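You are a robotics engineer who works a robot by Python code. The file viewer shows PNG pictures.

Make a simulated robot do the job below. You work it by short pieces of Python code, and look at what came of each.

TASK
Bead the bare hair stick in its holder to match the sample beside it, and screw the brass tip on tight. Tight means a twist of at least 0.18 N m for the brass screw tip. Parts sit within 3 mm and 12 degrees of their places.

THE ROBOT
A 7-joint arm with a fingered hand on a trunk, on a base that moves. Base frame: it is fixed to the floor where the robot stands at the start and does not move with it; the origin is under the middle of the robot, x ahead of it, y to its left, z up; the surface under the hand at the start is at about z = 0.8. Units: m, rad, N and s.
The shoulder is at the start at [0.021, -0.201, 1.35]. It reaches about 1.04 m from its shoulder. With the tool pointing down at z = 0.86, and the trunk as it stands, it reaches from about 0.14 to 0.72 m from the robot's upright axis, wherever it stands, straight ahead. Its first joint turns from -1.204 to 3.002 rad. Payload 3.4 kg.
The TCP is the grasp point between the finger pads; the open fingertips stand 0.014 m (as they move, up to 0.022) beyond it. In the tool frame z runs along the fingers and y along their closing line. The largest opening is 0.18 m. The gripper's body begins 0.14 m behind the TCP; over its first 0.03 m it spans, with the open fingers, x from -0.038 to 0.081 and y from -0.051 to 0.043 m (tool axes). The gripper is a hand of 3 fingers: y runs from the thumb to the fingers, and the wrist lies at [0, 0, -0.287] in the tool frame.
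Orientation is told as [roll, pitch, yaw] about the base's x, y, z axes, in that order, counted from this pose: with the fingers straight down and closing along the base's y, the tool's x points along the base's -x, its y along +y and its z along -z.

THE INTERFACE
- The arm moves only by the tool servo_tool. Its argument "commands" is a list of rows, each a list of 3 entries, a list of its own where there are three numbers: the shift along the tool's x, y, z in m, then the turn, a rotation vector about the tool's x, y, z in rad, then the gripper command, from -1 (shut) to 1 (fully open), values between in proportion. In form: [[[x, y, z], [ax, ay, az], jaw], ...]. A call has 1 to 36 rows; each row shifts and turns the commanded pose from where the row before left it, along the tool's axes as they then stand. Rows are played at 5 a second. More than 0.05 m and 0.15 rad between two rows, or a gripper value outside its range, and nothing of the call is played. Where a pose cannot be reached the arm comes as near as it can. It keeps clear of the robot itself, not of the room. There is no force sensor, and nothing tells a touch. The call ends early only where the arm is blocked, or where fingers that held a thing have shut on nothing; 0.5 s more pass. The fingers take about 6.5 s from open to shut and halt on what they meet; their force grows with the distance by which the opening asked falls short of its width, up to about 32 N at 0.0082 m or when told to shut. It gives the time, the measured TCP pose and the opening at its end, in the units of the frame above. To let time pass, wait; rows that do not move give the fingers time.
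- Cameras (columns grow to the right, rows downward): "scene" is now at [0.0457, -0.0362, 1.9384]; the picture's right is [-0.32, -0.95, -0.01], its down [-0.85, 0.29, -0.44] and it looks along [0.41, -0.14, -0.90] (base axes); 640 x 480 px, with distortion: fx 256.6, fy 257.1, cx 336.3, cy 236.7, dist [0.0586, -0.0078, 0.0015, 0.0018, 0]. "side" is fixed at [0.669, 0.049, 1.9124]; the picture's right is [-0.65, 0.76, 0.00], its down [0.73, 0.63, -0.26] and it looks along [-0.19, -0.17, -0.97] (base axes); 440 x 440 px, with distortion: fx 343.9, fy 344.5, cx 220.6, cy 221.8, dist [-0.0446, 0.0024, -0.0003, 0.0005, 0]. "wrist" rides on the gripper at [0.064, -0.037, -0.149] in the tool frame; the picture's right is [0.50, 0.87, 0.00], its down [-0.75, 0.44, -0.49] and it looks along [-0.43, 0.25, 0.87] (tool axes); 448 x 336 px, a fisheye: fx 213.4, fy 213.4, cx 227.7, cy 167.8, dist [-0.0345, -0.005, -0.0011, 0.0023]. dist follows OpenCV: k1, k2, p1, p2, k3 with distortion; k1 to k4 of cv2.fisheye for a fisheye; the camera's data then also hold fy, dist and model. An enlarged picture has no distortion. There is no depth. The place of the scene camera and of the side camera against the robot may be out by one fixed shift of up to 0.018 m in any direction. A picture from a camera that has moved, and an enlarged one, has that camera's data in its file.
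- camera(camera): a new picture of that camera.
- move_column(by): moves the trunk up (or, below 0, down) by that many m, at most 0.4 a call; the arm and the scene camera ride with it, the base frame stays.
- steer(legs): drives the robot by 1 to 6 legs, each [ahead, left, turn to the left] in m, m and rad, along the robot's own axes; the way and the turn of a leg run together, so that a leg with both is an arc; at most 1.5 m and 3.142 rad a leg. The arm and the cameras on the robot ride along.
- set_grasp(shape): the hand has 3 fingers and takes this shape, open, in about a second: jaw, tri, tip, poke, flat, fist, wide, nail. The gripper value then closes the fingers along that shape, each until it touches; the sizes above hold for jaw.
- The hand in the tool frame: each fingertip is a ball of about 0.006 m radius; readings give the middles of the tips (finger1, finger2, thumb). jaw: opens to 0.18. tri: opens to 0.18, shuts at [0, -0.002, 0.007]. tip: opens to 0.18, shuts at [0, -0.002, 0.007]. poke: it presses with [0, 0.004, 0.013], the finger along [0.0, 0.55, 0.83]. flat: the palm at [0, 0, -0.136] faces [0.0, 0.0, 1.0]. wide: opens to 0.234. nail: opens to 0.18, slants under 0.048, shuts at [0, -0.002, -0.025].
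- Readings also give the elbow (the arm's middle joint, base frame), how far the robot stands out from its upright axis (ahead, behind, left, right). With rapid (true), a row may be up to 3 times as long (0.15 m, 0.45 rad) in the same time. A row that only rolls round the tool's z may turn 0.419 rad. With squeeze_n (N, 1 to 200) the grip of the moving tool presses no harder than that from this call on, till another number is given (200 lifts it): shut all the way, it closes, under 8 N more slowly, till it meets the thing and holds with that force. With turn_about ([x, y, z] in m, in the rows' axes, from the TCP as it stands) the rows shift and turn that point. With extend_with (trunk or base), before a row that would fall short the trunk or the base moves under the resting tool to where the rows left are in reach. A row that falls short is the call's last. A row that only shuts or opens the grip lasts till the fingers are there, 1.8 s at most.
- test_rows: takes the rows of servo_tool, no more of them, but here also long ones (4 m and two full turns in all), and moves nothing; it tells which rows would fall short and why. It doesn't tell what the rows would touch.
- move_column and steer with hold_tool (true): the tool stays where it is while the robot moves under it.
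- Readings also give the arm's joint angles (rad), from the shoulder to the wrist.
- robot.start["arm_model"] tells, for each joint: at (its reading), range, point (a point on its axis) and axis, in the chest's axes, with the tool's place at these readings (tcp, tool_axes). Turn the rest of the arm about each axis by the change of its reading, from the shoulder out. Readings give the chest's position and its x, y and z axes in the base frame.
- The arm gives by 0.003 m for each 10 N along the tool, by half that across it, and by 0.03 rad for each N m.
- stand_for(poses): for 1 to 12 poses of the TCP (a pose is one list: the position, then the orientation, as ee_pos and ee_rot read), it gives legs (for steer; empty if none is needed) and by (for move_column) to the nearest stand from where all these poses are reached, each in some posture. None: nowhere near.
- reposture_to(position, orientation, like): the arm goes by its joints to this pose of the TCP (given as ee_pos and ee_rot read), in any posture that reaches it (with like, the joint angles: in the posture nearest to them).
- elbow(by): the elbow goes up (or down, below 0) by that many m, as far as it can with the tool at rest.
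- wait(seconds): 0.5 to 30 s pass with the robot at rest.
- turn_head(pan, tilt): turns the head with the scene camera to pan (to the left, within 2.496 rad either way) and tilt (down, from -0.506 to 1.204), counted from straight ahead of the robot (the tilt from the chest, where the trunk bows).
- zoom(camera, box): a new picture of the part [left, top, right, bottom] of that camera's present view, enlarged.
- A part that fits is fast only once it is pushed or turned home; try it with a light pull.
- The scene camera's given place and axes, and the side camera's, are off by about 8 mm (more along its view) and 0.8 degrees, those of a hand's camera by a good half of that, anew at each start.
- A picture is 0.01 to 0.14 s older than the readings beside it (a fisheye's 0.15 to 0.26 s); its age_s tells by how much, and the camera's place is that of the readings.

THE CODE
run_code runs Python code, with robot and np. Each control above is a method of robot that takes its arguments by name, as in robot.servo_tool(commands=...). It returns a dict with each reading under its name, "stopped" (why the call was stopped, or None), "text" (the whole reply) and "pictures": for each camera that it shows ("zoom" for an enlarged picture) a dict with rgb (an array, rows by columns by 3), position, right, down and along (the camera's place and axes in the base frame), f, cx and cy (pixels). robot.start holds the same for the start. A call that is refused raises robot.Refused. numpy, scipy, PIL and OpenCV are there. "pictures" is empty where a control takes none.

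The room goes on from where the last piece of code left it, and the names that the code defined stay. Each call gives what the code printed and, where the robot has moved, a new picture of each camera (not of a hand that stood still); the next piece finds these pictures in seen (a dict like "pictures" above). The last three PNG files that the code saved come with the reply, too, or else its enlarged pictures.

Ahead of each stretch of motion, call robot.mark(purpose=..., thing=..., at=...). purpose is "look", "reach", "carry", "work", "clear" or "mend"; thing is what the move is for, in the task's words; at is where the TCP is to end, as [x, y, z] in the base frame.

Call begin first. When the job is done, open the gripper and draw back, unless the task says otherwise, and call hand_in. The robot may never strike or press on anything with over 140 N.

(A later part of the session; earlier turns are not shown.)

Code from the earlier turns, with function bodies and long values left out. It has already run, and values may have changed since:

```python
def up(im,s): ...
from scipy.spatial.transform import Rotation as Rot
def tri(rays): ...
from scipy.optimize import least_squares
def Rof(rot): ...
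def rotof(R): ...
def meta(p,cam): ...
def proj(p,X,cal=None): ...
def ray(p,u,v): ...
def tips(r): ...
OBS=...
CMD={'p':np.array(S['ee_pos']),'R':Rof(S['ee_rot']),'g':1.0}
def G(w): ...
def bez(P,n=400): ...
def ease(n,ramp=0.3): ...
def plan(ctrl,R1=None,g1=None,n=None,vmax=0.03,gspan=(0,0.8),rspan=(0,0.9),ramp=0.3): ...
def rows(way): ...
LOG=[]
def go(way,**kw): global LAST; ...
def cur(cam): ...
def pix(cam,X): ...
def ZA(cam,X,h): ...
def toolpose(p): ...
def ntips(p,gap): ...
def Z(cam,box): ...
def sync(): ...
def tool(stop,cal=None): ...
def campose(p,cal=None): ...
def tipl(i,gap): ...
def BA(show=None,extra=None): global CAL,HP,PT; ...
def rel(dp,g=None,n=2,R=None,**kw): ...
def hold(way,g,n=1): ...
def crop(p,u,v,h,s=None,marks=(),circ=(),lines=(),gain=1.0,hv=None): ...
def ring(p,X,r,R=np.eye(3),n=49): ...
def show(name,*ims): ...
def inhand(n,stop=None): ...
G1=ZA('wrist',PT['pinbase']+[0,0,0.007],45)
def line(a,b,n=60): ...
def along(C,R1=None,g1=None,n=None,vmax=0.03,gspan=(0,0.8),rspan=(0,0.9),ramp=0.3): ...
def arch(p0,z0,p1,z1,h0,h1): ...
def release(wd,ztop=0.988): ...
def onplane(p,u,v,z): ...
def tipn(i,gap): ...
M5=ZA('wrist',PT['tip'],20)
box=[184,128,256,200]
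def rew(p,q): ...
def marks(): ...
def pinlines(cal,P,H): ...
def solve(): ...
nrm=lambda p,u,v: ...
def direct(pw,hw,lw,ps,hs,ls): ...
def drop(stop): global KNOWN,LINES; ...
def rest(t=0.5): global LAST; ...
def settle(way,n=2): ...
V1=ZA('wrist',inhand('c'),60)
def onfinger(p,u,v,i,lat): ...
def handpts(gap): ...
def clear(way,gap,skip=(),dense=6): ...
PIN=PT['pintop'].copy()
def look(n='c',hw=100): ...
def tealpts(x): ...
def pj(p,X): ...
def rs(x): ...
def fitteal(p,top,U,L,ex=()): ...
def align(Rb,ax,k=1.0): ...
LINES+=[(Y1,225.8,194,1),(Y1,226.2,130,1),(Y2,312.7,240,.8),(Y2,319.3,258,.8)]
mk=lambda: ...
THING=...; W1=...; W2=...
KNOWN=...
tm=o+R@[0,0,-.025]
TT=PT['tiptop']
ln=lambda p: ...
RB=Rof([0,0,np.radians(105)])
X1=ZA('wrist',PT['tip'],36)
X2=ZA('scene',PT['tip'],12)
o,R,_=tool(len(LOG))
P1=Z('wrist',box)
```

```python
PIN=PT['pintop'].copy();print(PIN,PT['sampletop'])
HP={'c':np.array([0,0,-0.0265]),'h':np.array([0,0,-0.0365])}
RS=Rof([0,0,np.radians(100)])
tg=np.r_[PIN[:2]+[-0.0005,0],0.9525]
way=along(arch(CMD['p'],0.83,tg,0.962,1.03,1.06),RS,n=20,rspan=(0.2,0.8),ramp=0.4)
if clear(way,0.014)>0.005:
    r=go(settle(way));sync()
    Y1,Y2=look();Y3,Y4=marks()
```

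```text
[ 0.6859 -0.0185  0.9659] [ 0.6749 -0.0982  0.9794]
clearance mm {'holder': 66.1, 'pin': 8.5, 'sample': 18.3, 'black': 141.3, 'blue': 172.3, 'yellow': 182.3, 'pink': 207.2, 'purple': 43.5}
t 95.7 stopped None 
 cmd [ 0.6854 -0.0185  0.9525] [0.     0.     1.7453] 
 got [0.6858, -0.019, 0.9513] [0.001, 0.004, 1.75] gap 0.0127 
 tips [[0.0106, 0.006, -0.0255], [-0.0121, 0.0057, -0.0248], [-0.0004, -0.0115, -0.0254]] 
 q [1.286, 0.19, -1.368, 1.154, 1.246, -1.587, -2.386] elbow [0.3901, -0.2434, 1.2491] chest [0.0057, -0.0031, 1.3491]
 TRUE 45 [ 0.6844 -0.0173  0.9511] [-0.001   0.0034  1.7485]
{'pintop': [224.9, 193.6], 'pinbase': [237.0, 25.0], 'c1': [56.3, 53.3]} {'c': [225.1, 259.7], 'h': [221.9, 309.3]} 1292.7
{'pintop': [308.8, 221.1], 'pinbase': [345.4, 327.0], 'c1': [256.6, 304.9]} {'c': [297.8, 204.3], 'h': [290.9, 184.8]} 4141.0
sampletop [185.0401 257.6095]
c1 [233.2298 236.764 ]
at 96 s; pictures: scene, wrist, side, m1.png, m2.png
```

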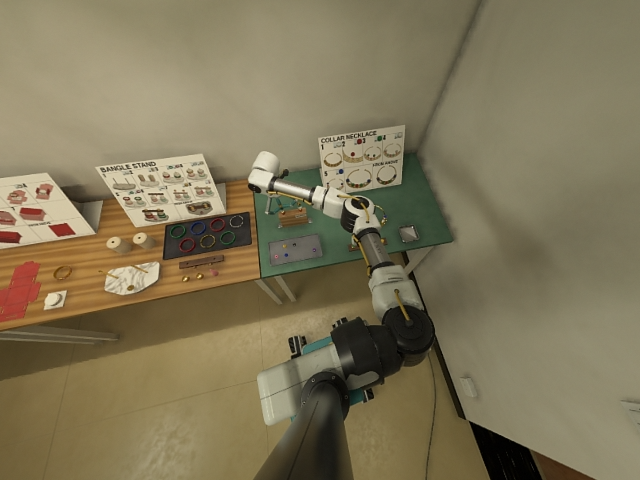

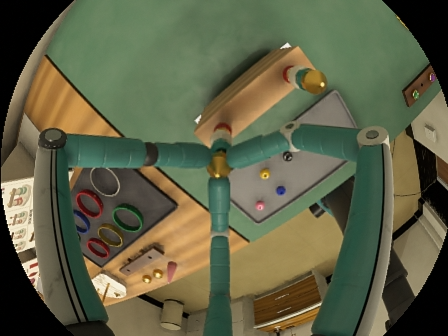

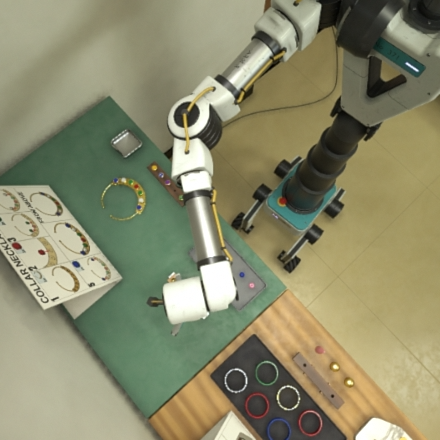

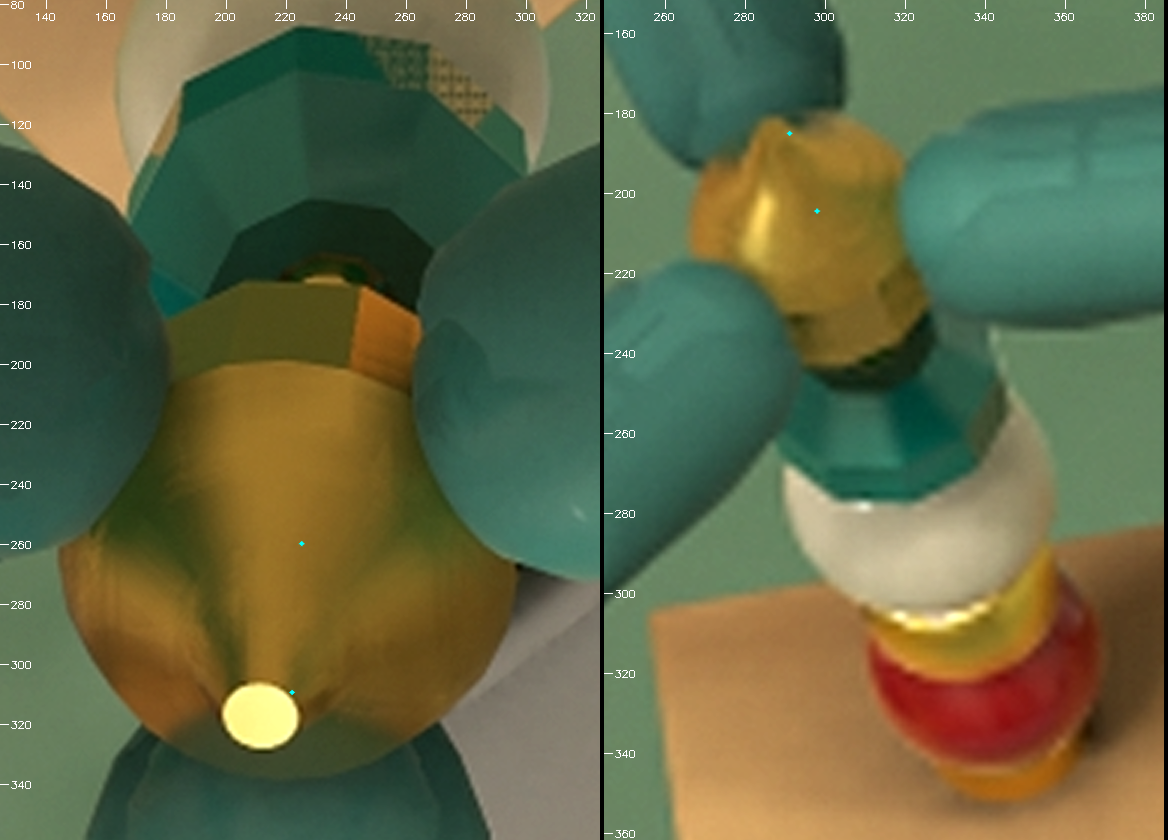

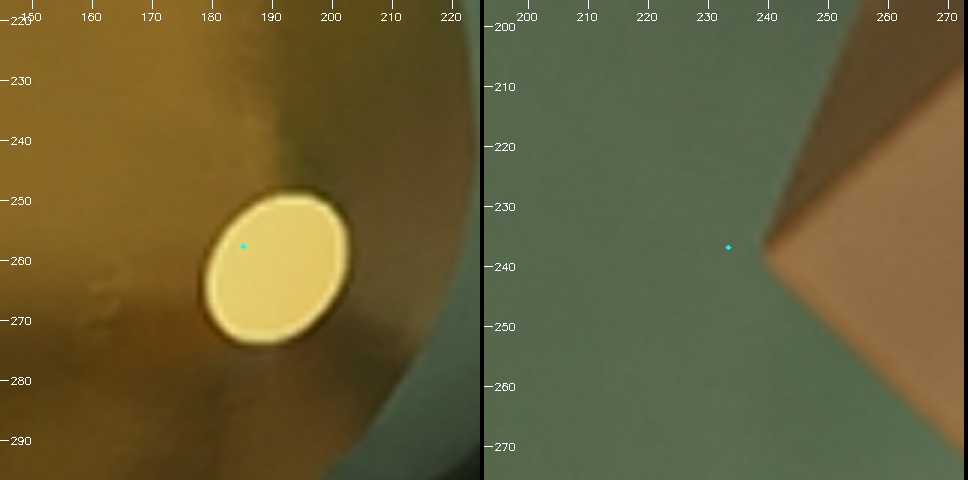

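```python
OBS['sampletop']+=[(Y3,190.7,261.3,1.5)];OBS['c1']+=[(Y4,238,238.5,1.5),(Y2,255.7,305)]
HOBS={'h':[(Y1,211.7,317.3,1),(Y2,288,184.5,.9)]}
solve()
# the tip's own shape, from the upright view
def vtx(top,Rb,ph,k,Rr,Hh): return top+Rb@[Rr*np.cos(ph+k*np.pi/6),Rr*np.sin(ph+k*np.pi/6),Hh]
o,R,_=tool(W1['stop']);tl=R.T@(PT['tiptop']-o);Rb0=Rot.align_vectors([R.T@[0,0,-1.]],[[0,0,1.]])[0].as_matrix()
s_=least_squares(lambda x:np.ravel([pj(W1,vtx(tl,Rb0,x[0],k,x[1],x[2]))-q for k,q in zip((-2,-1,0,1,2),[(173,178),(195,157.5),(224.5,151.5),(254,158.5),(276,179)])]),[np.radians(-30),.008,.018],x_scale=[.1,.001,.001])
print(s_.x,s_.cost);TR,TH=s_.x[1:]
def fittip(p,dot,V,z):
    def rs(x):
        Rb=Rot.from_rotvec([x[2],x[3],0]).as_matrix();t=np.r_[x[:2],z]
        return np.ravel([pj(p,t)-dot]+[pj(p,vtx(t,Rb,x[4],k,TR,TH))-q for k,q in V])
    s=least_squares(rs,[0,0,0,0,np.radians(-45)],x_scale=[.001,.001,.1,.1,.1]);Rb=Rot.from_rotvec([s.x[2],s.x[3],0]).as_matrix()
    print('fit',s.x,round(s.cost,2),'axis',Rb@[0,0,-1]);return np.r_[s.x[:2],z],Rb,s.x[4]
fittip(P1,(223.3,297.3),[(0,(203,153)),(1,(243,152.7))],HP['h'][2])
tT,Rb,ph=fittip(Y1,(211.7,317.3),[(0,(205,172)),(1,(245,173))],HP['h'][2])
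o,R,_=tool(len(LOG));AX=Rb@[0,0,-1];print('axis world',R@AX,'mouth',(o+R@(tT-AX*TH)-PT['pintop'])*1000)
ln=lambda p:[[pj(p,vtx(tT,Rb,ph,k,TR,TH)) for k in range(13)],[pj(p,vtx(tT,Rb,ph,k,TR,TH-.008)) for k in range(13)],[pj(p,vtx(tT,Rb,ph,k,.0012,0)) for k in range(13)],[proj(p,PT['pintop']),proj(p,PT['pinbase'])]]
show('m1',crop(Y1,222,240,105,s=3,gain=1.5,lines=ln(Y1)),crop(Y2,298,212,42,s=7,gain=1.5,lines=ln(Y2)))
show('m2',crop(Y1,222,190,50,s=6,gain=1.8),crop(Y2,298,212,42,s=7,gain=1.5))
```

```text
cost 119.39003132743443 662
wrist [ 0.0051  0.0047  0.0072 -0.0012 -0.0002  0.0007]
('t', 45) [ 0.0004  0.0001 -0.0004  0.0012 -0.0005  0.0003]
('s', 45) [0.0001 0.0001 0.0001]
pintop [ 0.6858 -0.0185  0.966 ] [(-1.1, -0.7), (0.3, 0.3), (0.3, 0.1), (-0.2, 0.2), (0.4, -0.7), (-0.5, 0.4)]
in hand h [-0.001  -0.0005 -0.0369] [(0.3, -0.2), (-0.9, -0.2)]
lines [-0.1 -0.  -0.8 -0.5  0.4  0.1 -0.8 -0.5 -0.2  0.7  0.2  0.5 -0.2 -0.1  0.3  0.7 -0.2 -0.4  0.4  0.6 -0.6 -0.1]
h - pintop (mm) [-0.759   2.4133 21.6368]
[-0.5047  0.0081  0.0172] 0.6728298764981954
fit [-0.0004  0.0005  0.0146 -0.0336 -0.7791] 0.19 axis [ 0.0336  0.0146 -0.9993]
fit [-0.0011 -0.0005 -0.0505  0.0078 -0.7769] 0.24 axis [-0.0078 -0.0505 -0.9987]
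axis world [0.0463 0.0186 0.9988] mouth [-1.5465  2.1316  4.4309]
at 96 s; pictures: m1.png, m2.png
```

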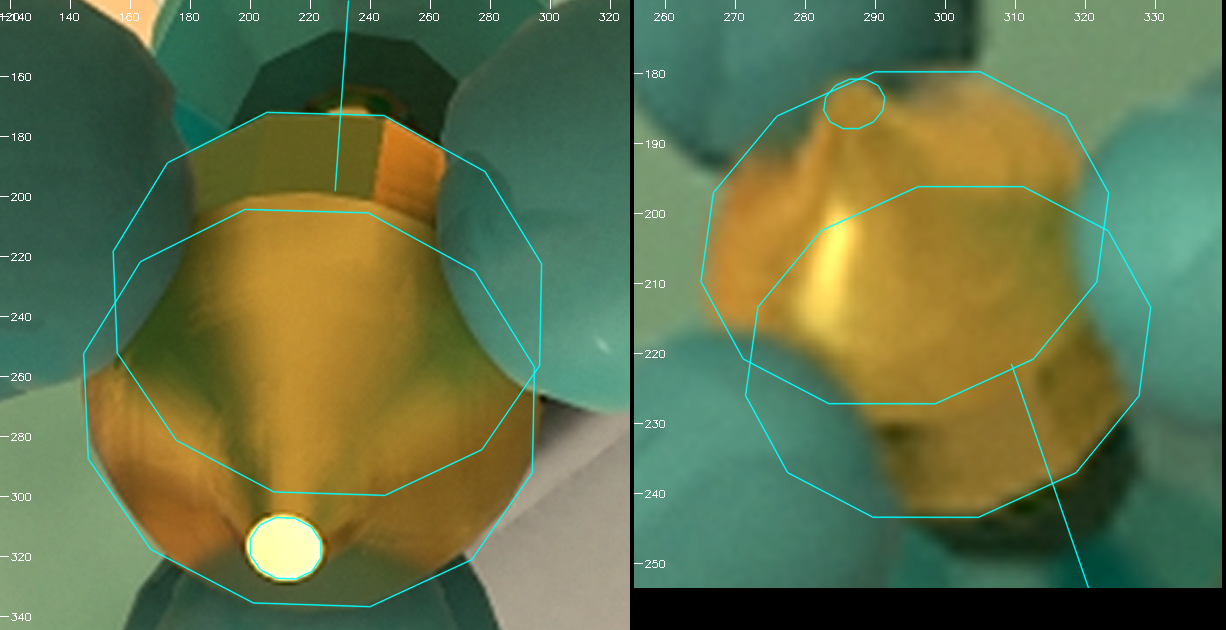

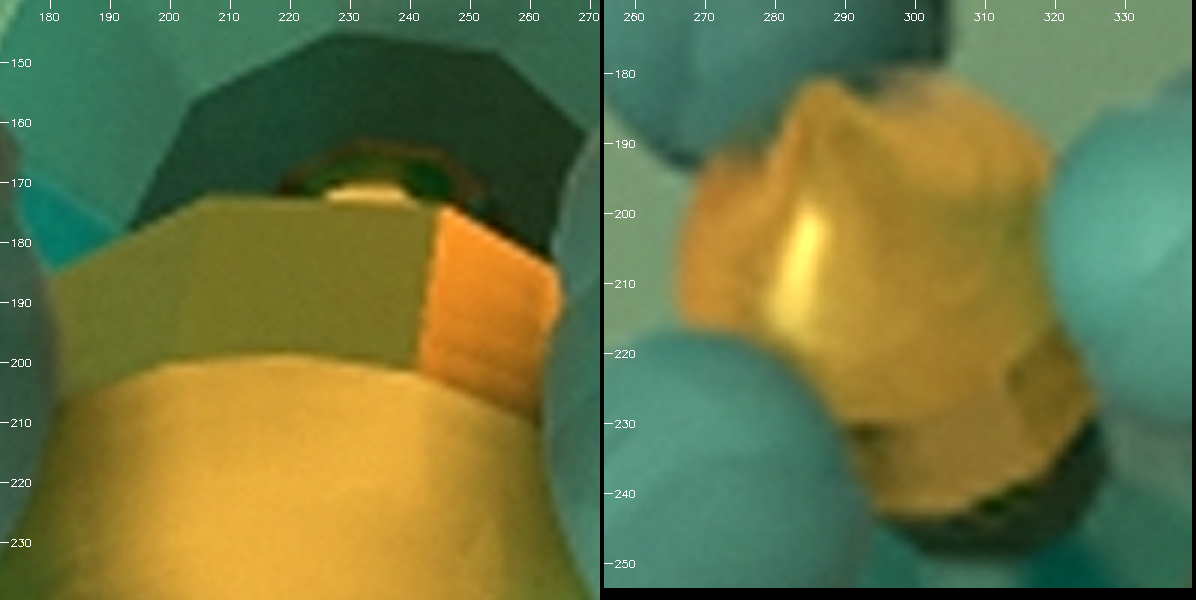

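```python
LINES+=[(Y1,232.5,171.5,1.2)]
HOBS['h'][1]=(Y2,287.8,184.5,.6)
solve();tT,Rb,ph=fittip(Y1,(211.7,317.3),[(0,(205,172)),(1,(245,173))],HP['h'][2]);AX=Rb@[0,0,-1]
o,R,_=tool(len(LOG));mo=o+R@(tT-AX*TH)-PT['pintop'];print('mouth',mo*1000)
r=go(settle(rel([-mo[0],-mo[1],-0.0028],n=2)));sync()
def looktip():
    a_=Z('wrist',box);b_=ZA('scene',PIN+[0,0,-0.01],12)
    for p in (a_,b_): print('dot',pj(p,tT),'c1',proj(p,PT['c1']))
    show('m1',crop(a_,224,200,105,hv=140,s=3,gain=1.6),crop(b_,295,240,55,hv=70,s=6,gain=1.5));return a_,b_
Y1,Y2=looktip();Y3,Y4=marks()
```

```text
cost 120.19698788570597 663
wrist [ 0.0051  0.0047  0.0072 -0.0013 -0.0002  0.0007]
('t', 45) [ 0.0006  0.0001 -0.0003  0.0009 -0.0002  0.    ]
('s', 45) [0.0002 0.0002 0.0001]
pintop [ 0.6858 -0.0185  0.966 ] [(-1.1, -0.7), (0.3, 0.2), (0.3, 0.2), (-0.2, 0.2), (0.4, -0.7), (-0.4, 0.4)]
in hand h [-0.0011 -0.0005 -0.0367] [(0.5, -0.3), (-0.5, -0.1)]
lines [-0.1  0.  -0.8 -0.4  0.3  0.1 -0.7 -0.4 -0.2  0.7  0.3  0.5 -0.3 -0.1  0.3  0.7 -0.2 -0.4  0.5  0.6 -0.6 -0.2 -0.7]
h - pintop (mm) [-0.627   2.5424 21.5475]
fit [-0.0012 -0.0005 -0.05    0.0091 -0.7769] 0.26 axis [-0.0091 -0.05   -0.9987]
mouth [-1.4023  2.251   4.3416]
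t 96.6 stopped None 
 cmd [ 0.6858 -0.0196  0.9483] [-0.001   0.0034  1.7485] 
 got [0.6879, -0.0208, 0.9499] [0.001, 0.004, 1.75] gap 0.0127 
 tips [[0.0106, 0.006, -0.0255], [-0.0121, 0.0057, -0.0248], [-0.0004, -0.0115, -0.0254]] 
 q [1.285, 0.19, -1.37, 1.147, 1.244, -1.581, -2.395] elbow [0.3899, -0.2418, 1.244] chest [0.0056, -0.0031, 1.3491]
 TRUE 46 [ 0.6866 -0.0204  0.9488] [-0.0003  0.0027  1.7487]
dot [211.3664 298.3735] c1 [54.0431 62.0583]
dot [296.9642 180.0947] c1 [256.4143 304.9063]
sampletop [191.1607 253.2924]
c1 [237.2387 231.7586]
at 97 s; pictures: scene, wrist, side, m1.png, m2.png
```

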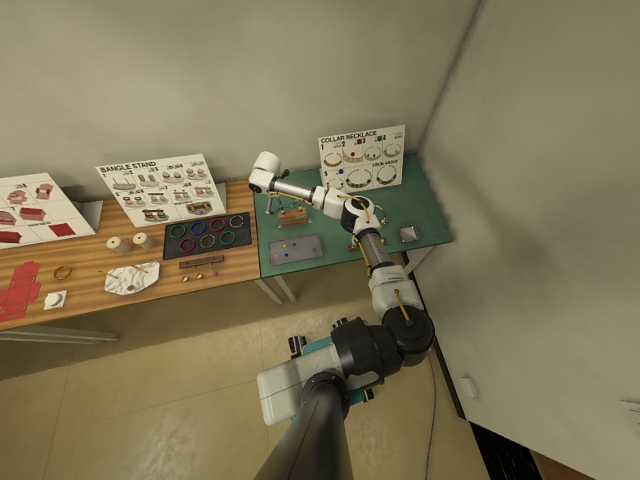

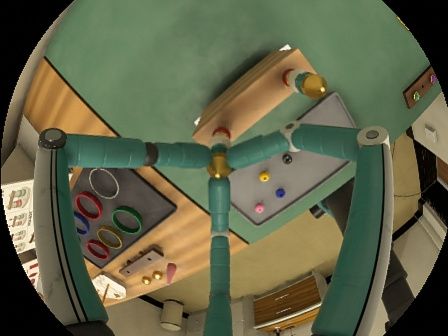

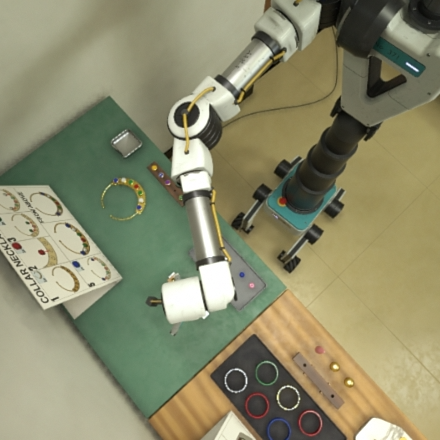

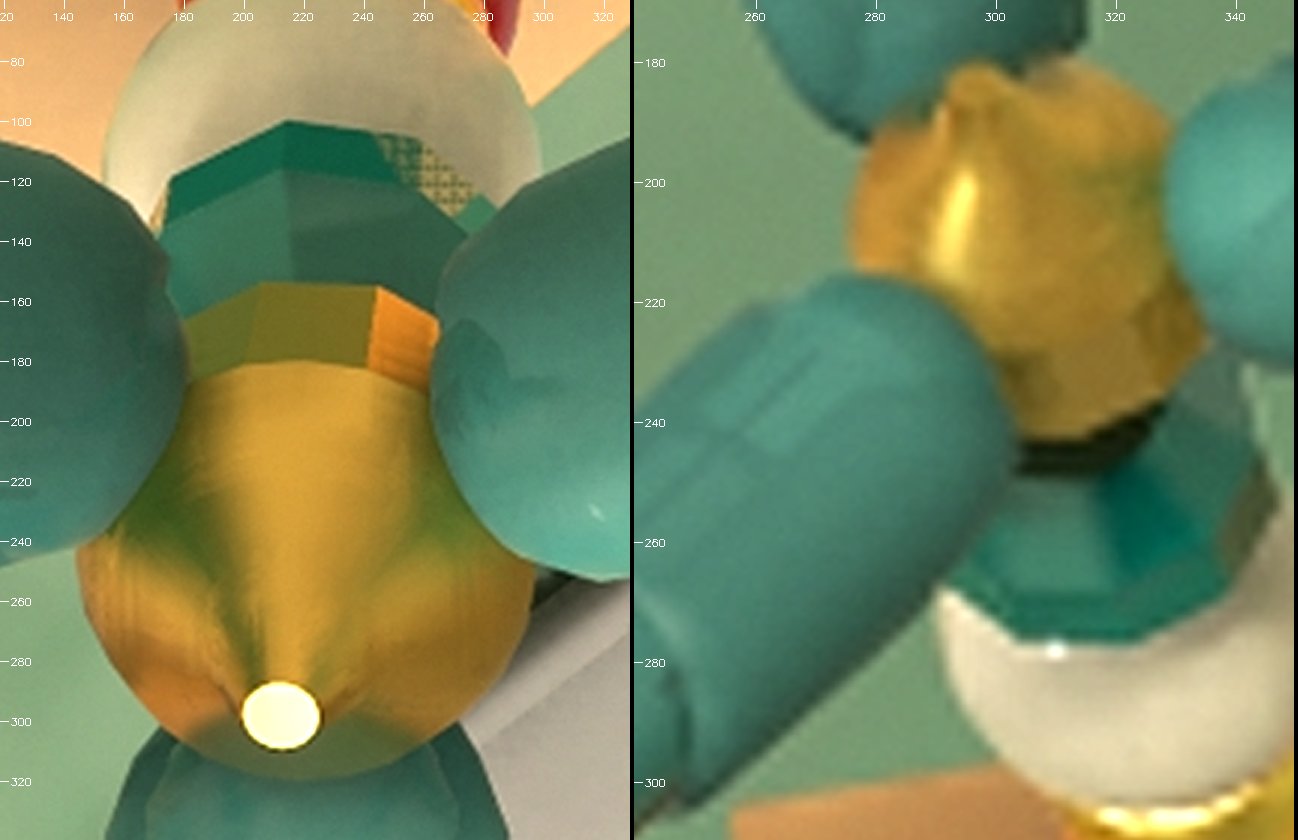

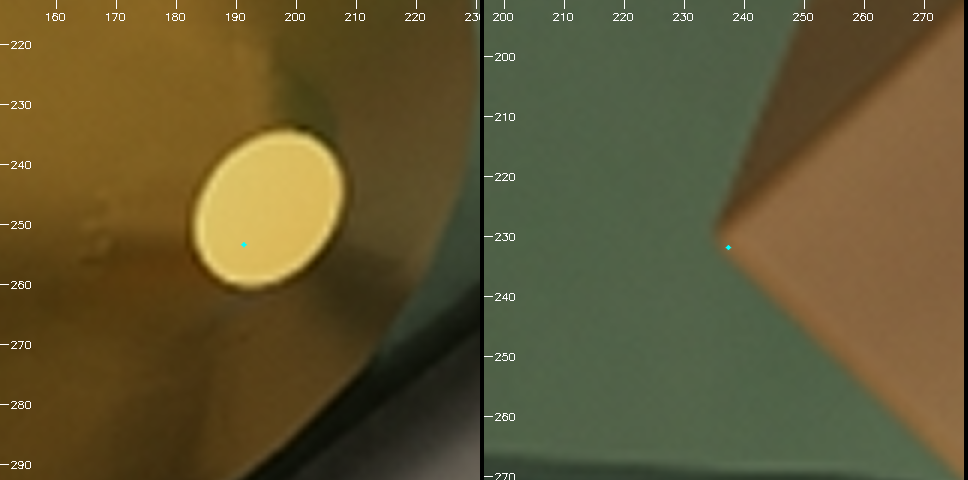

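```python
OBS['sampletop']+=[(Y3,195.5,247.3,1.5)];OBS['c1']+=[(Y4,233.5,230,1.5),(Y2,255.5,305)]
HOBS['h']+=[(Y1,212.3,298,1),(Y2,297,183.7,.6)]
solve();tT,Rb,ph=fittip(Y1,(212.3,298),[(0,(205,153.5)),(1,(245,155))],HP['h'][2]);AX=Rb@[0,0,-1]
o,R,_=tool(len(LOG));mo=o+R@(tT-AX*TH)-PT['pintop'];print('mouth',mo*1000,'in tool',tT-AX*TH)
```

```text
cost 121.49176713192188 682
wrist [ 0.0051  0.0047  0.0072 -0.0013 -0.0003  0.0007]
('t', 46) [-0.0005  0.0003 -0.0008 -0.0002  0.0002 -0.    ]
('s', 46) [-0.     -0.0001 -0.    ]
pintop [ 0.6858 -0.0185  0.9661] [(-1.1, -0.6), (0.3, 0.2), (0.3, 0.2), (-0.1, 0.2), (0.4, -0.7), (-0.4, 0.4)]
in hand h [-0.0011 -0.0004 -0.0367] [(0.8, -0.3), (-0.5, -0.1), (-0.2, 0.0), (-0.1, 0.0)]
lines [-0.1  0.  -0.8 -0.4  0.3  0.1 -0.7 -0.4 -0.2  0.7  0.3  0.5 -0.3 -0.1  0.3  0.7 -0.2 -0.4  0.5  0.6 -0.6 -0.2 -0.8]
h - pintop (mm) [ 0.4351 -0.3011 18.657 ]
fit [-0.0011 -0.0004 -0.0441 -0.0048 -0.7581] 0.26 axis [ 0.0048 -0.0441 -0.999 ]
mouth [-0.3303 -0.4161  1.4464] in tool [-0.0012  0.0003 -0.0195]
at 97 s; pictures: none, as the robot has not moved
```

```python
p0=CMD['p'];Rr=CMD['R']
way=[(p0+[0.00025,0.0003,-dz],Rr,-1) for dz in (0.0006,0.0016,0.0027,0.0037)]
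r=go(settle(way));sync()
Y1,Y2=looktip();Y3,Y4=marks()
```

```text
t 97.9 stopped None 
 cmd [ 0.6868 -0.0201  0.9451] [-0.0003  0.0027  1.7487] 
 got [0.6877, -0.0203, 0.9468] [-0.001, 0.004, 1.75] gap 0.0127 
 tips [[0.0111, 0.0054, -0.0249], [-0.0123, 0.0074, -0.0252], [-0.0004, -0.0115, -0.0254]] 
 q [1.283, 0.183, -1.372, 1.133, 1.243, -1.576, -2.4] elbow [0.3897, -0.2392, 1.243] chest [0.0055, -0.0031, 1.3491]
 TRUE 47 [ 0.688  -0.0199  0.9447] [-0.002   0.0029  1.7485]
dot [212.253  297.9451] c1 [59.6696 75.6571]
dot [297.3389 184.1414] c1 [256.3372 304.4522]
sampletop [189.5473 255.4967]
c1 [235.7367 231.7825]
at 98 s; pictures: scene, wrist, side, m1.png, m2.png
```

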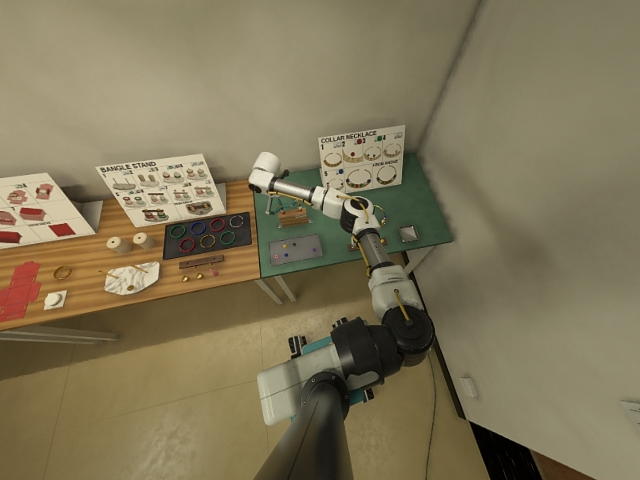

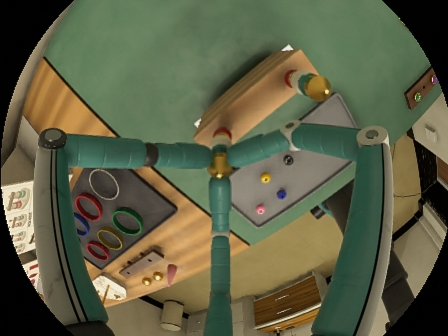

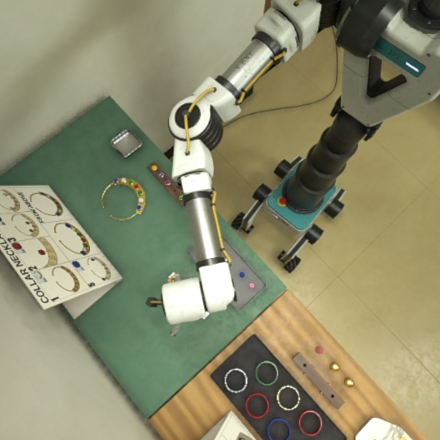

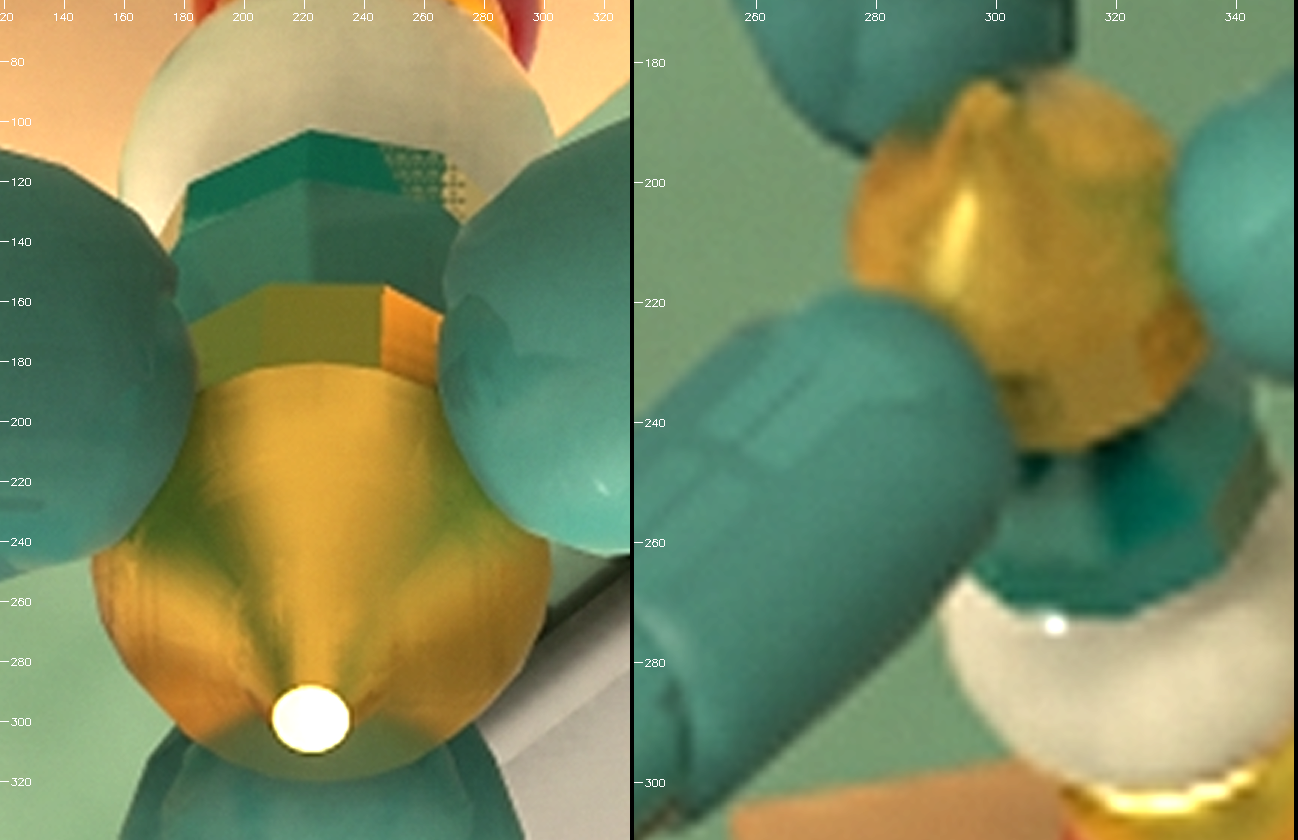

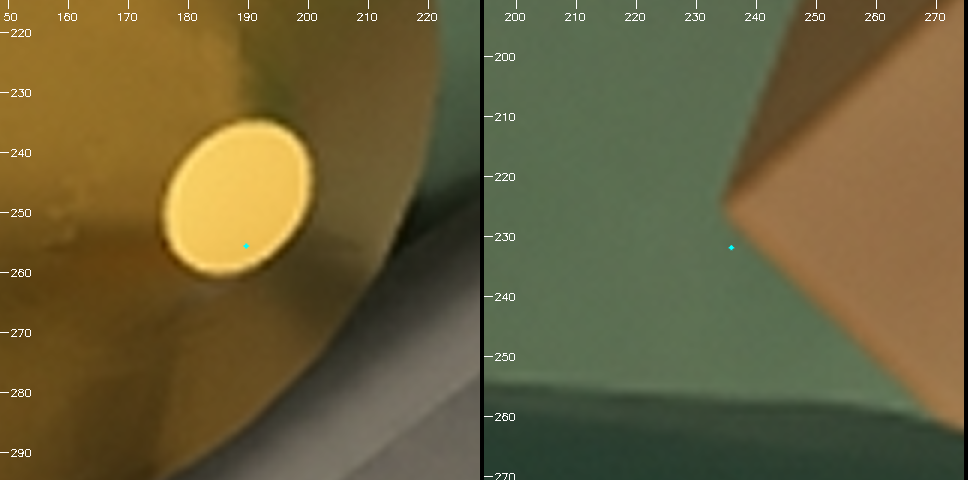

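```python
OBS['sampletop']+=[(Y3,188.3,247.7,1.5)];OBS['c1']+=[(Y4,233,225.3,1.5),(Y2,255.5,304.5)]
HOBS={'h':[(Y1,222.3,299,1),(Y2,298.3,186.7,.6)]}
solve();tT,Rb,ph=fittip(Y1,(222.3,299),[(0,(207.5,154)),(1,(247.5,154.3))],HP['h'][2]);AX=Rb@[0,0,-1]
o,R,_=tool(len(LOG));mo=o+R@(tT-AX*TH)-PT['pintop'];print('axis',R@AX,'mouth',mo*1000,'in tool',tT-AX*TH,'top over sample top',inhand('h')[2]-PT['sampletop'][2])
print('pin in tool',R.T@(PT['pintop']-o),rotof(R))
show('m1',crop(G1,212,385,35,s=9,gain=1.3),crop(V1,223,335,35,s=9,gain=1.3))
```

```text
cost 119.04373994161945 693
wrist [ 0.0051  0.0047  0.0072 -0.0011  0.0001  0.001 ]
('t', 47) [-0.0007  0.0003  0.0001  0.0002  0.0001  0.0002]
('s', 47) [-0.     -0.0001 -0.    ]
pintop [ 0.6859 -0.0186  0.9659] [(-1.3, -0.7), (0.2, 0.3), (0.2, 0.1), (-0.3, 0.2), (0.5, -0.9), (-0.5, 0.3)]
in hand h [-0.0005  0.0004 -0.0371] [(0.0, -0.0), (-0.0, -0.0)]
lines [-0.1  0.  -0.8 -0.5  0.5 -0.  -0.7 -0.5 -0.1  0.6  0.3  0.5 -0.1 -0.2  0.3  0.7 -0.2 -0.4  0.5  0.6 -0.6 -0.1 -0.1]
h - pintop (mm) [ 0.895  -0.4873 16.0233]
fit [-0.0005  0.0004 -0.0136 -0.0167 -0.7767] 0.18 axis [ 0.0167 -0.0136 -0.9998]
axis [ 0.014  -0.0117  0.9998] mouth [ 0.6536 -0.2799 -1.2011] in tool [-0.0008  0.0006 -0.0199] top over sample top 0.002535638541799057
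pin in tool [-0.0012  0.0012 -0.0211] [-0.002   0.0027  1.7487]
at 98 s; pictures: m1.png
```

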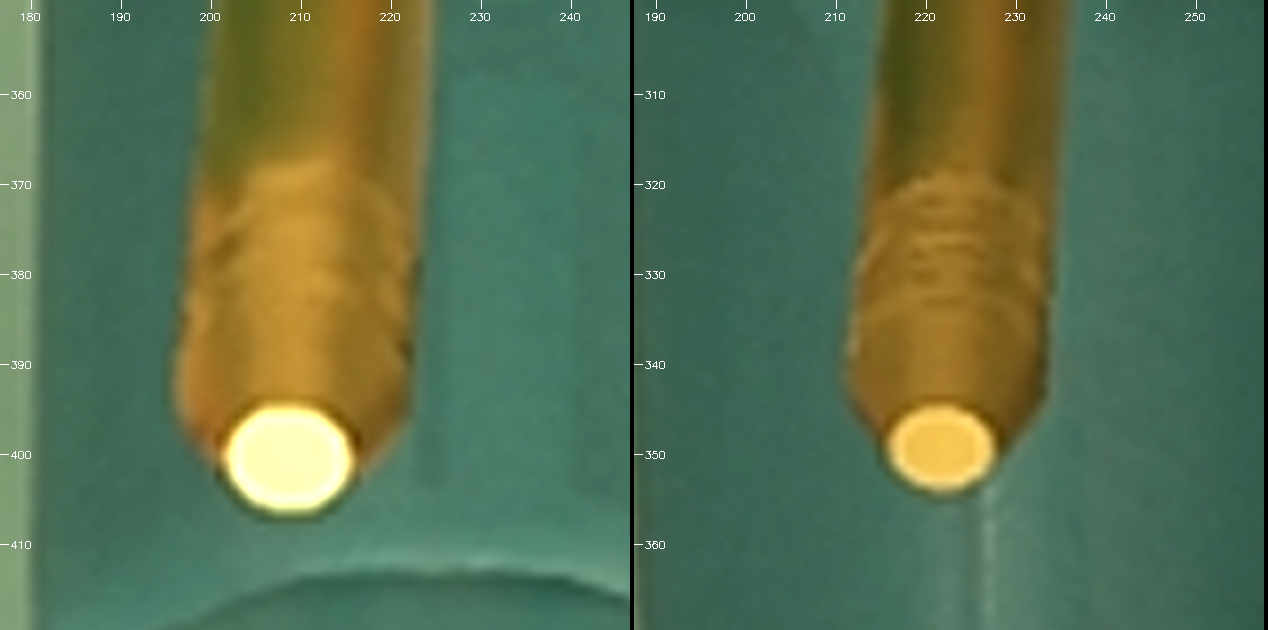

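```python
robot.mark(purpose='work',thing='brass tip',at=[PIN[0],PIN[1],0.9425])
PIV=np.array([-0.0005,0.0004,-0.025])
def spin(ang,dp,n,g=-1,piv=None,dpspan=1.0,dxyspan=0.3,ramp=0.15):
    piv=PIV if piv is None else piv
    c0=CMD['p']+CMD['R']@piv;out=[];dp=np.array(dp,float)
    for s in ease(n,ramp):
        Rr=CMD['R']@Rot.from_rotvec([0,0,ang*s]).as_matrix()
        out.append((c0+np.r_[dp[:2]*min(1,s/dxyspan),dp[2]*min(1,s/dpspan)]-Rr@piv,Rr,g))
    return out
way=spin(np.radians(125),[-0.0006,0.0003,-0.0014],17,dpspan=0.7,dxyspan=0.15)
print(max(np.linalg.norm(x[1]) for x in rows(way)))
if clear(way,0.014,skip=('pin',))>0.005:
    r=go(settle(way),squeeze_n=8);sync()
    Y1=Z('wrist',box);Y2=ZA('scene',PIN+[0,-0.012,-0.01],12)
    print(pj(Y2,tT),proj(Y2,PT['pintop']+[0,0,.0135]),proj(Y2,PT['sampletop']),proj(Y2,PT['c1']))
    show('m1',crop(Y1,224,200,105,hv=140,s=3,gain=1.6),crop(Y2,*proj(Y2,PT['pintop'])+[-14,18],55,hv=70,s=6,gain=1.5));show('m2',Y2['rgb'])
```

```text
0.14351723011605538
clearance mm {'holder': 56.8, 'pin': 2.5, 'sample': 10.9, 'black': 171.9, 'blue': 192.6, 'yellow': 169.9, 'pink': 198.1, 'purple': 212.2}
t 101.8 stopped None 
 cmd [ 0.6863 -0.0194  0.9433] [-0.0012 -0.0034 -0.4331] 
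 got [0.6862, -0.0198, 0.9452] [0.001, -0.002, -0.433] gap 0.0122 
 tips [[0.0097, 0.0064, -0.025], [-0.0108, 0.0069, -0.025], [-0.0004, -0.0115, -0.0254]] 
 q [1.161, 0.138, -1.14, 1.124, 1.035, -1.695, -0.278] elbow [0.3803, -0.2237, 1.2051] chest [0.0052, -0.0028, 1.3489]
 TRUE 48 [ 0.6852 -0.0183  0.9438] [ 0.0027  0.0002 -0.4336]
[266.1764 207.7652] [268.1227 209.8043] [558.5047 161.7895] [224.802  319.6708]
at 102 s; pictures: scene, wrist, side, m1.png, m2.png
```

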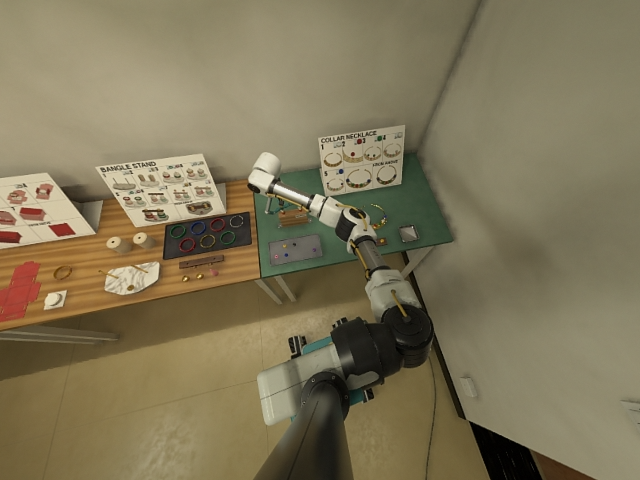

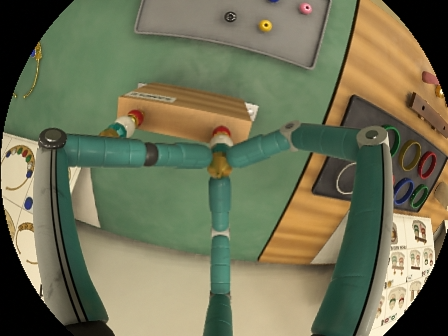

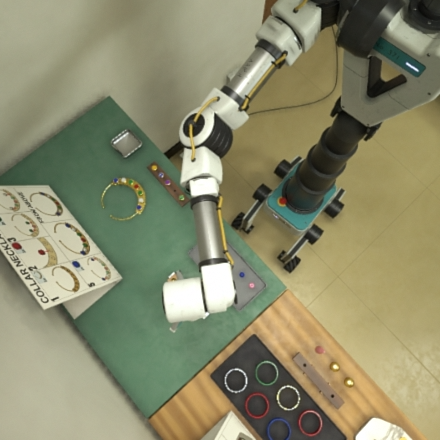

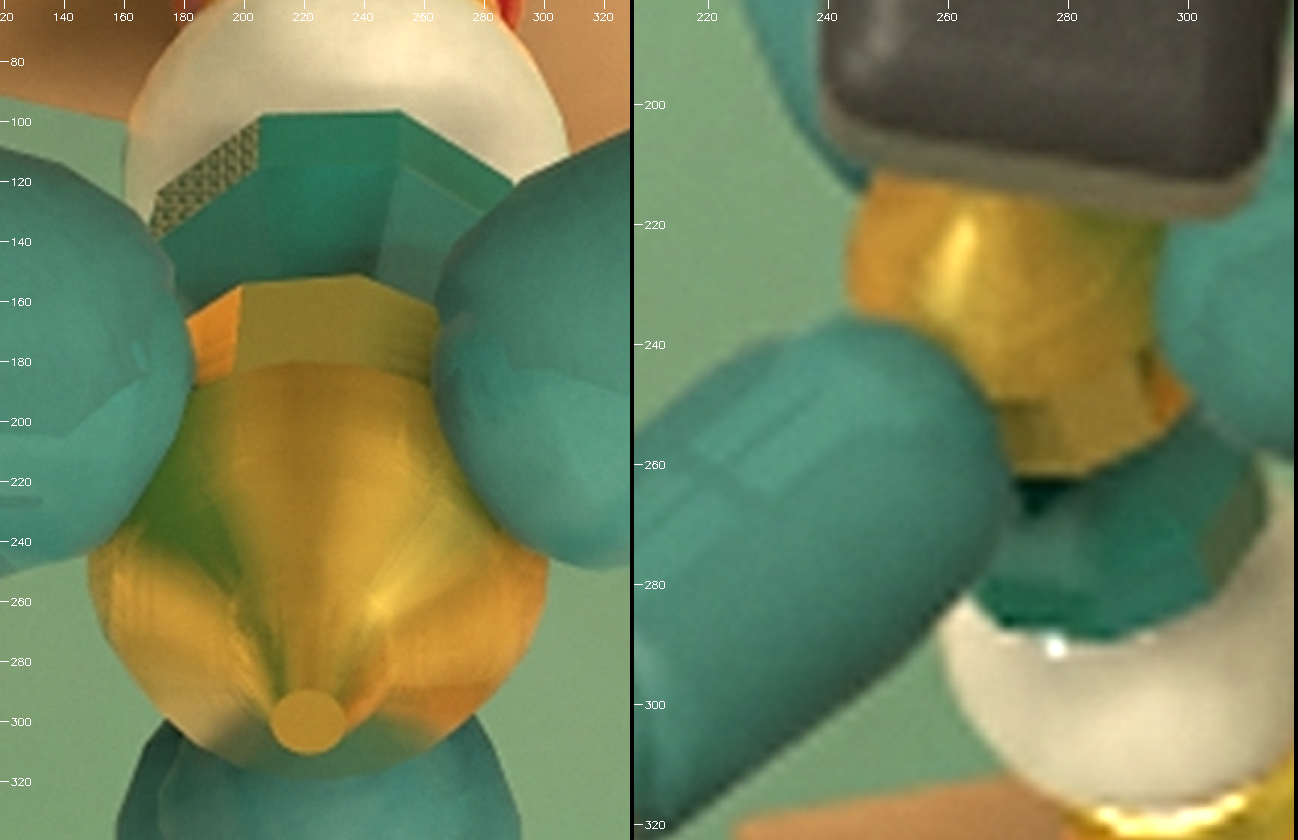

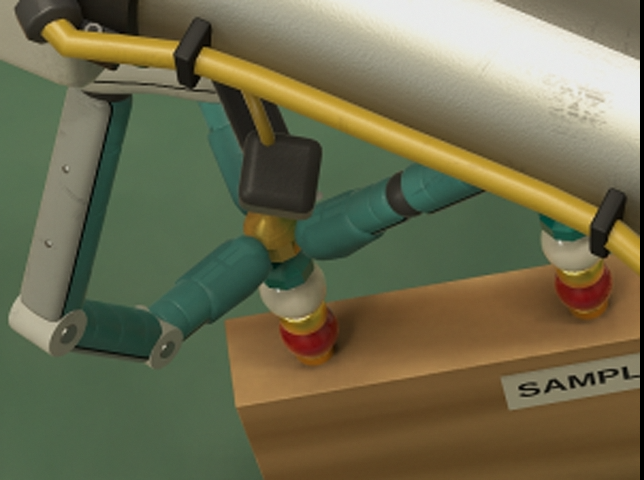

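```python
def lookspin():
    a_=Z('wrist',box);b_=ZA('scene',PIN+[0,-0.012,-0.01],12)
    print('seated dot',proj(b_,np.r_[PT['pintop'][:2],PT['sampletop'][2]]),'c1',proj(b_,PT['c1']))
    show('m1',crop(a_,224,200,105,hv=140,s=3,gain=1.6),crop(b_,*proj(b_,PT['pintop'])+[-14,18],55,hv=70,s=6,gain=1.5));show('m2',a_['rgb'],b_['rgb']);SP.append((a_,b_));return a_,b_
SP=[(Y1,Y2)]
r=go(settle(spin(np.radians(118),[0,0,-0.0004],16),1),squeeze_n=10);sync()
Y1,Y2=lookspin()
```

```text
t 105.4 stopped None 
 cmd [ 0.6859 -0.0176  0.9434] [-0.0015  0.0023 -2.4931] 
 got [0.6868, -0.0176, 0.9455] [0.004, -0.001, -2.493] gap 0.0115 
 tips [[0.0097, 0.0064, -0.025], [-0.0108, 0.0062, -0.0255], [0.0003, -0.0113, -0.0255]] 
 q [1.03, 0.007, -0.824, 1.065, 0.702, -1.827, 1.641] elbow [0.358, -0.1813, 1.168] chest [0.006, -0.0029, 1.3494]
 TRUE 49 [ 0.6858 -0.0172  0.9441] [ 0.004  -0.0013 -2.4918]
seated dot [269.2226 210.7692] c1 [225.7498 320.497 ]
at 105 s; pictures: scene, wrist, side, m1.png, m2.png
```

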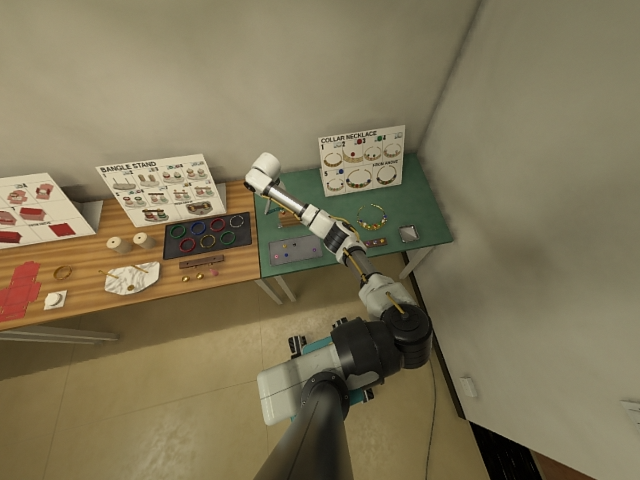

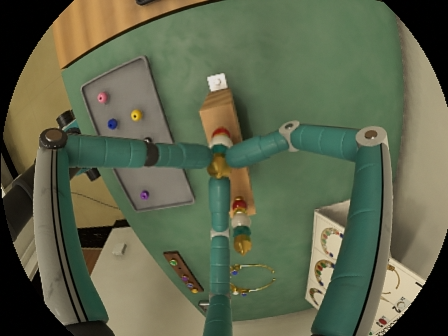

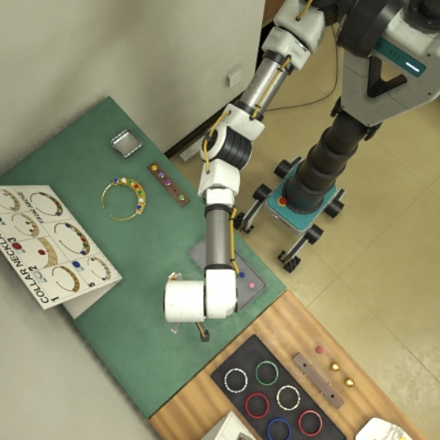

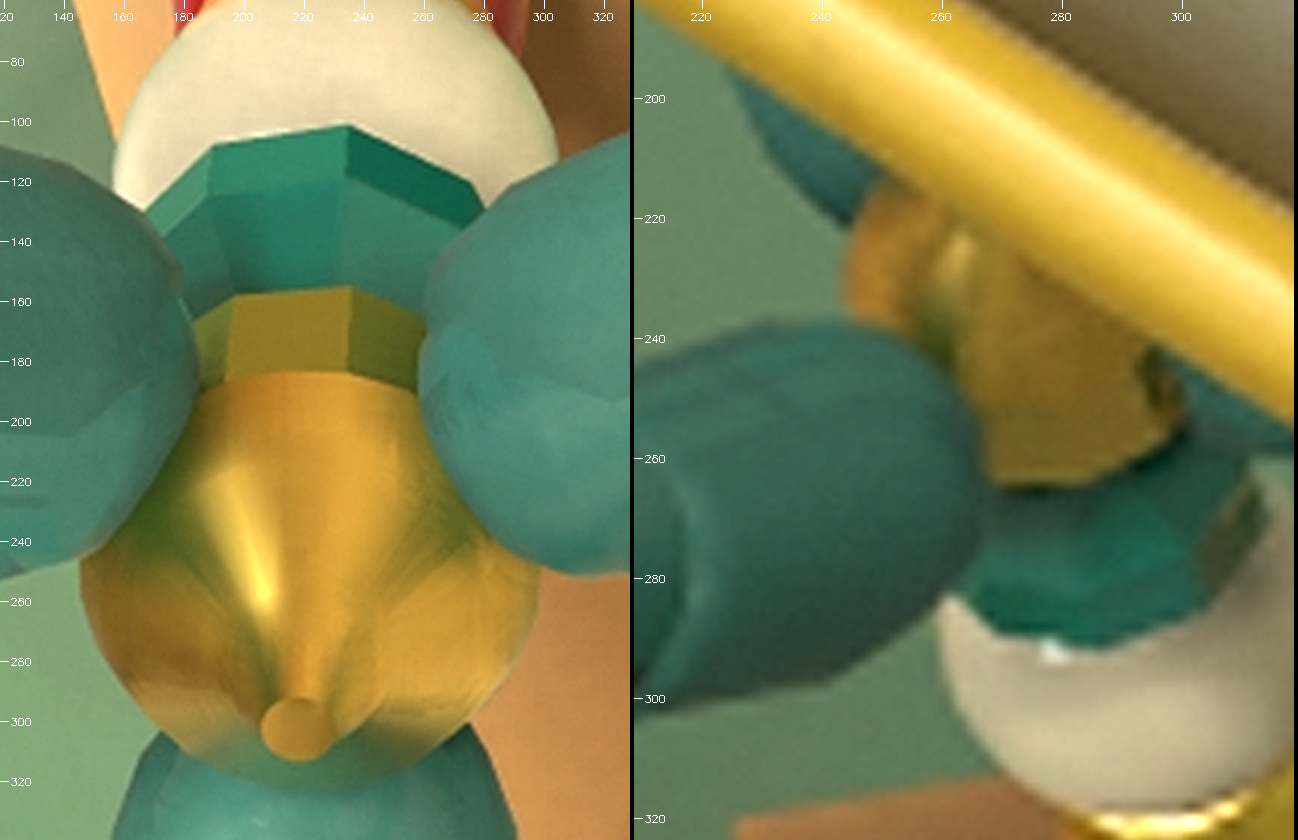

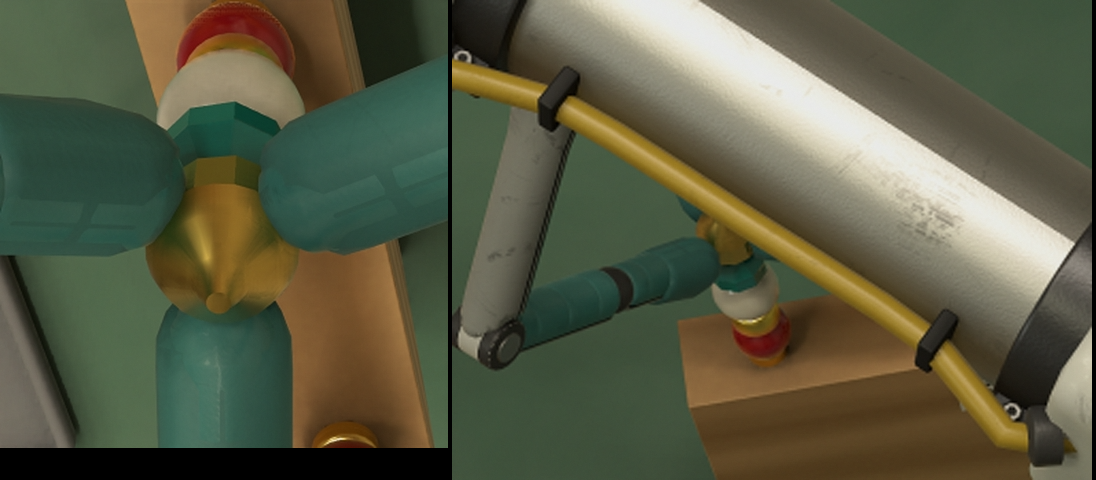

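```python
way=settle(spin(np.radians(68),[0,0,-0.0005],10),1)
print(robot.test_rows(commands=rows(way))['text'])
r=go(way);sync()
Y1,Y2=lookspin()
def marks2(keys):
    ps=[];ims=[]
    for k in keys:
        p=ZA('wrist',PT[k],30);q=proj(p,PT[k]);ims.append(crop(p,*q,36,s=5,marks=[q],gain=1.3));print(k,q);ps.append(p)
    show('m3',*ims);return ps
MK=marks2(['sampletop','c1','c4','c2'])
```

```text
every row is in reach
fingertips at the last pose, as now bent (base frame): [[0.693, -0.029, 0.969], [0.675, -0.019, 0.97], [0.693, -0.01, 0.969]]
t 107.9 stopped None 
 cmd [ 0.6863 -0.0177  0.9436] [0.0027 0.0033 2.6046] 
 got [0.6871, -0.0192, 0.9437] [0.001, 0.005, 2.6] gap 0.0128 
 tips [[0.0102, 0.0059, -0.0263], [-0.0107, 0.0074, -0.0253], [0.0003, -0.0113, -0.0255]] 
 q [0.976, -0.093, -0.625, 1.012, 0.471, -1.871, 2.714] elbow [0.3527, -0.1468, 1.1574] chest [0.0056, -0.0028, 1.3492]
 TRUE 50 [ 0.6867 -0.0197  0.9434] [0.0023 0.0051 2.601 ]
seated dot [269.4721 209.8728] c1 [226.0011 319.7275]
sampletop [193.786  212.8719]
c1 [236.3046 236.5767]
c4 [233.4406 234.7552]
c2 [192.2781 240.2561]
at 108 s; pictures: scene, wrist, side, m1.png, m2.png, m3.png
```

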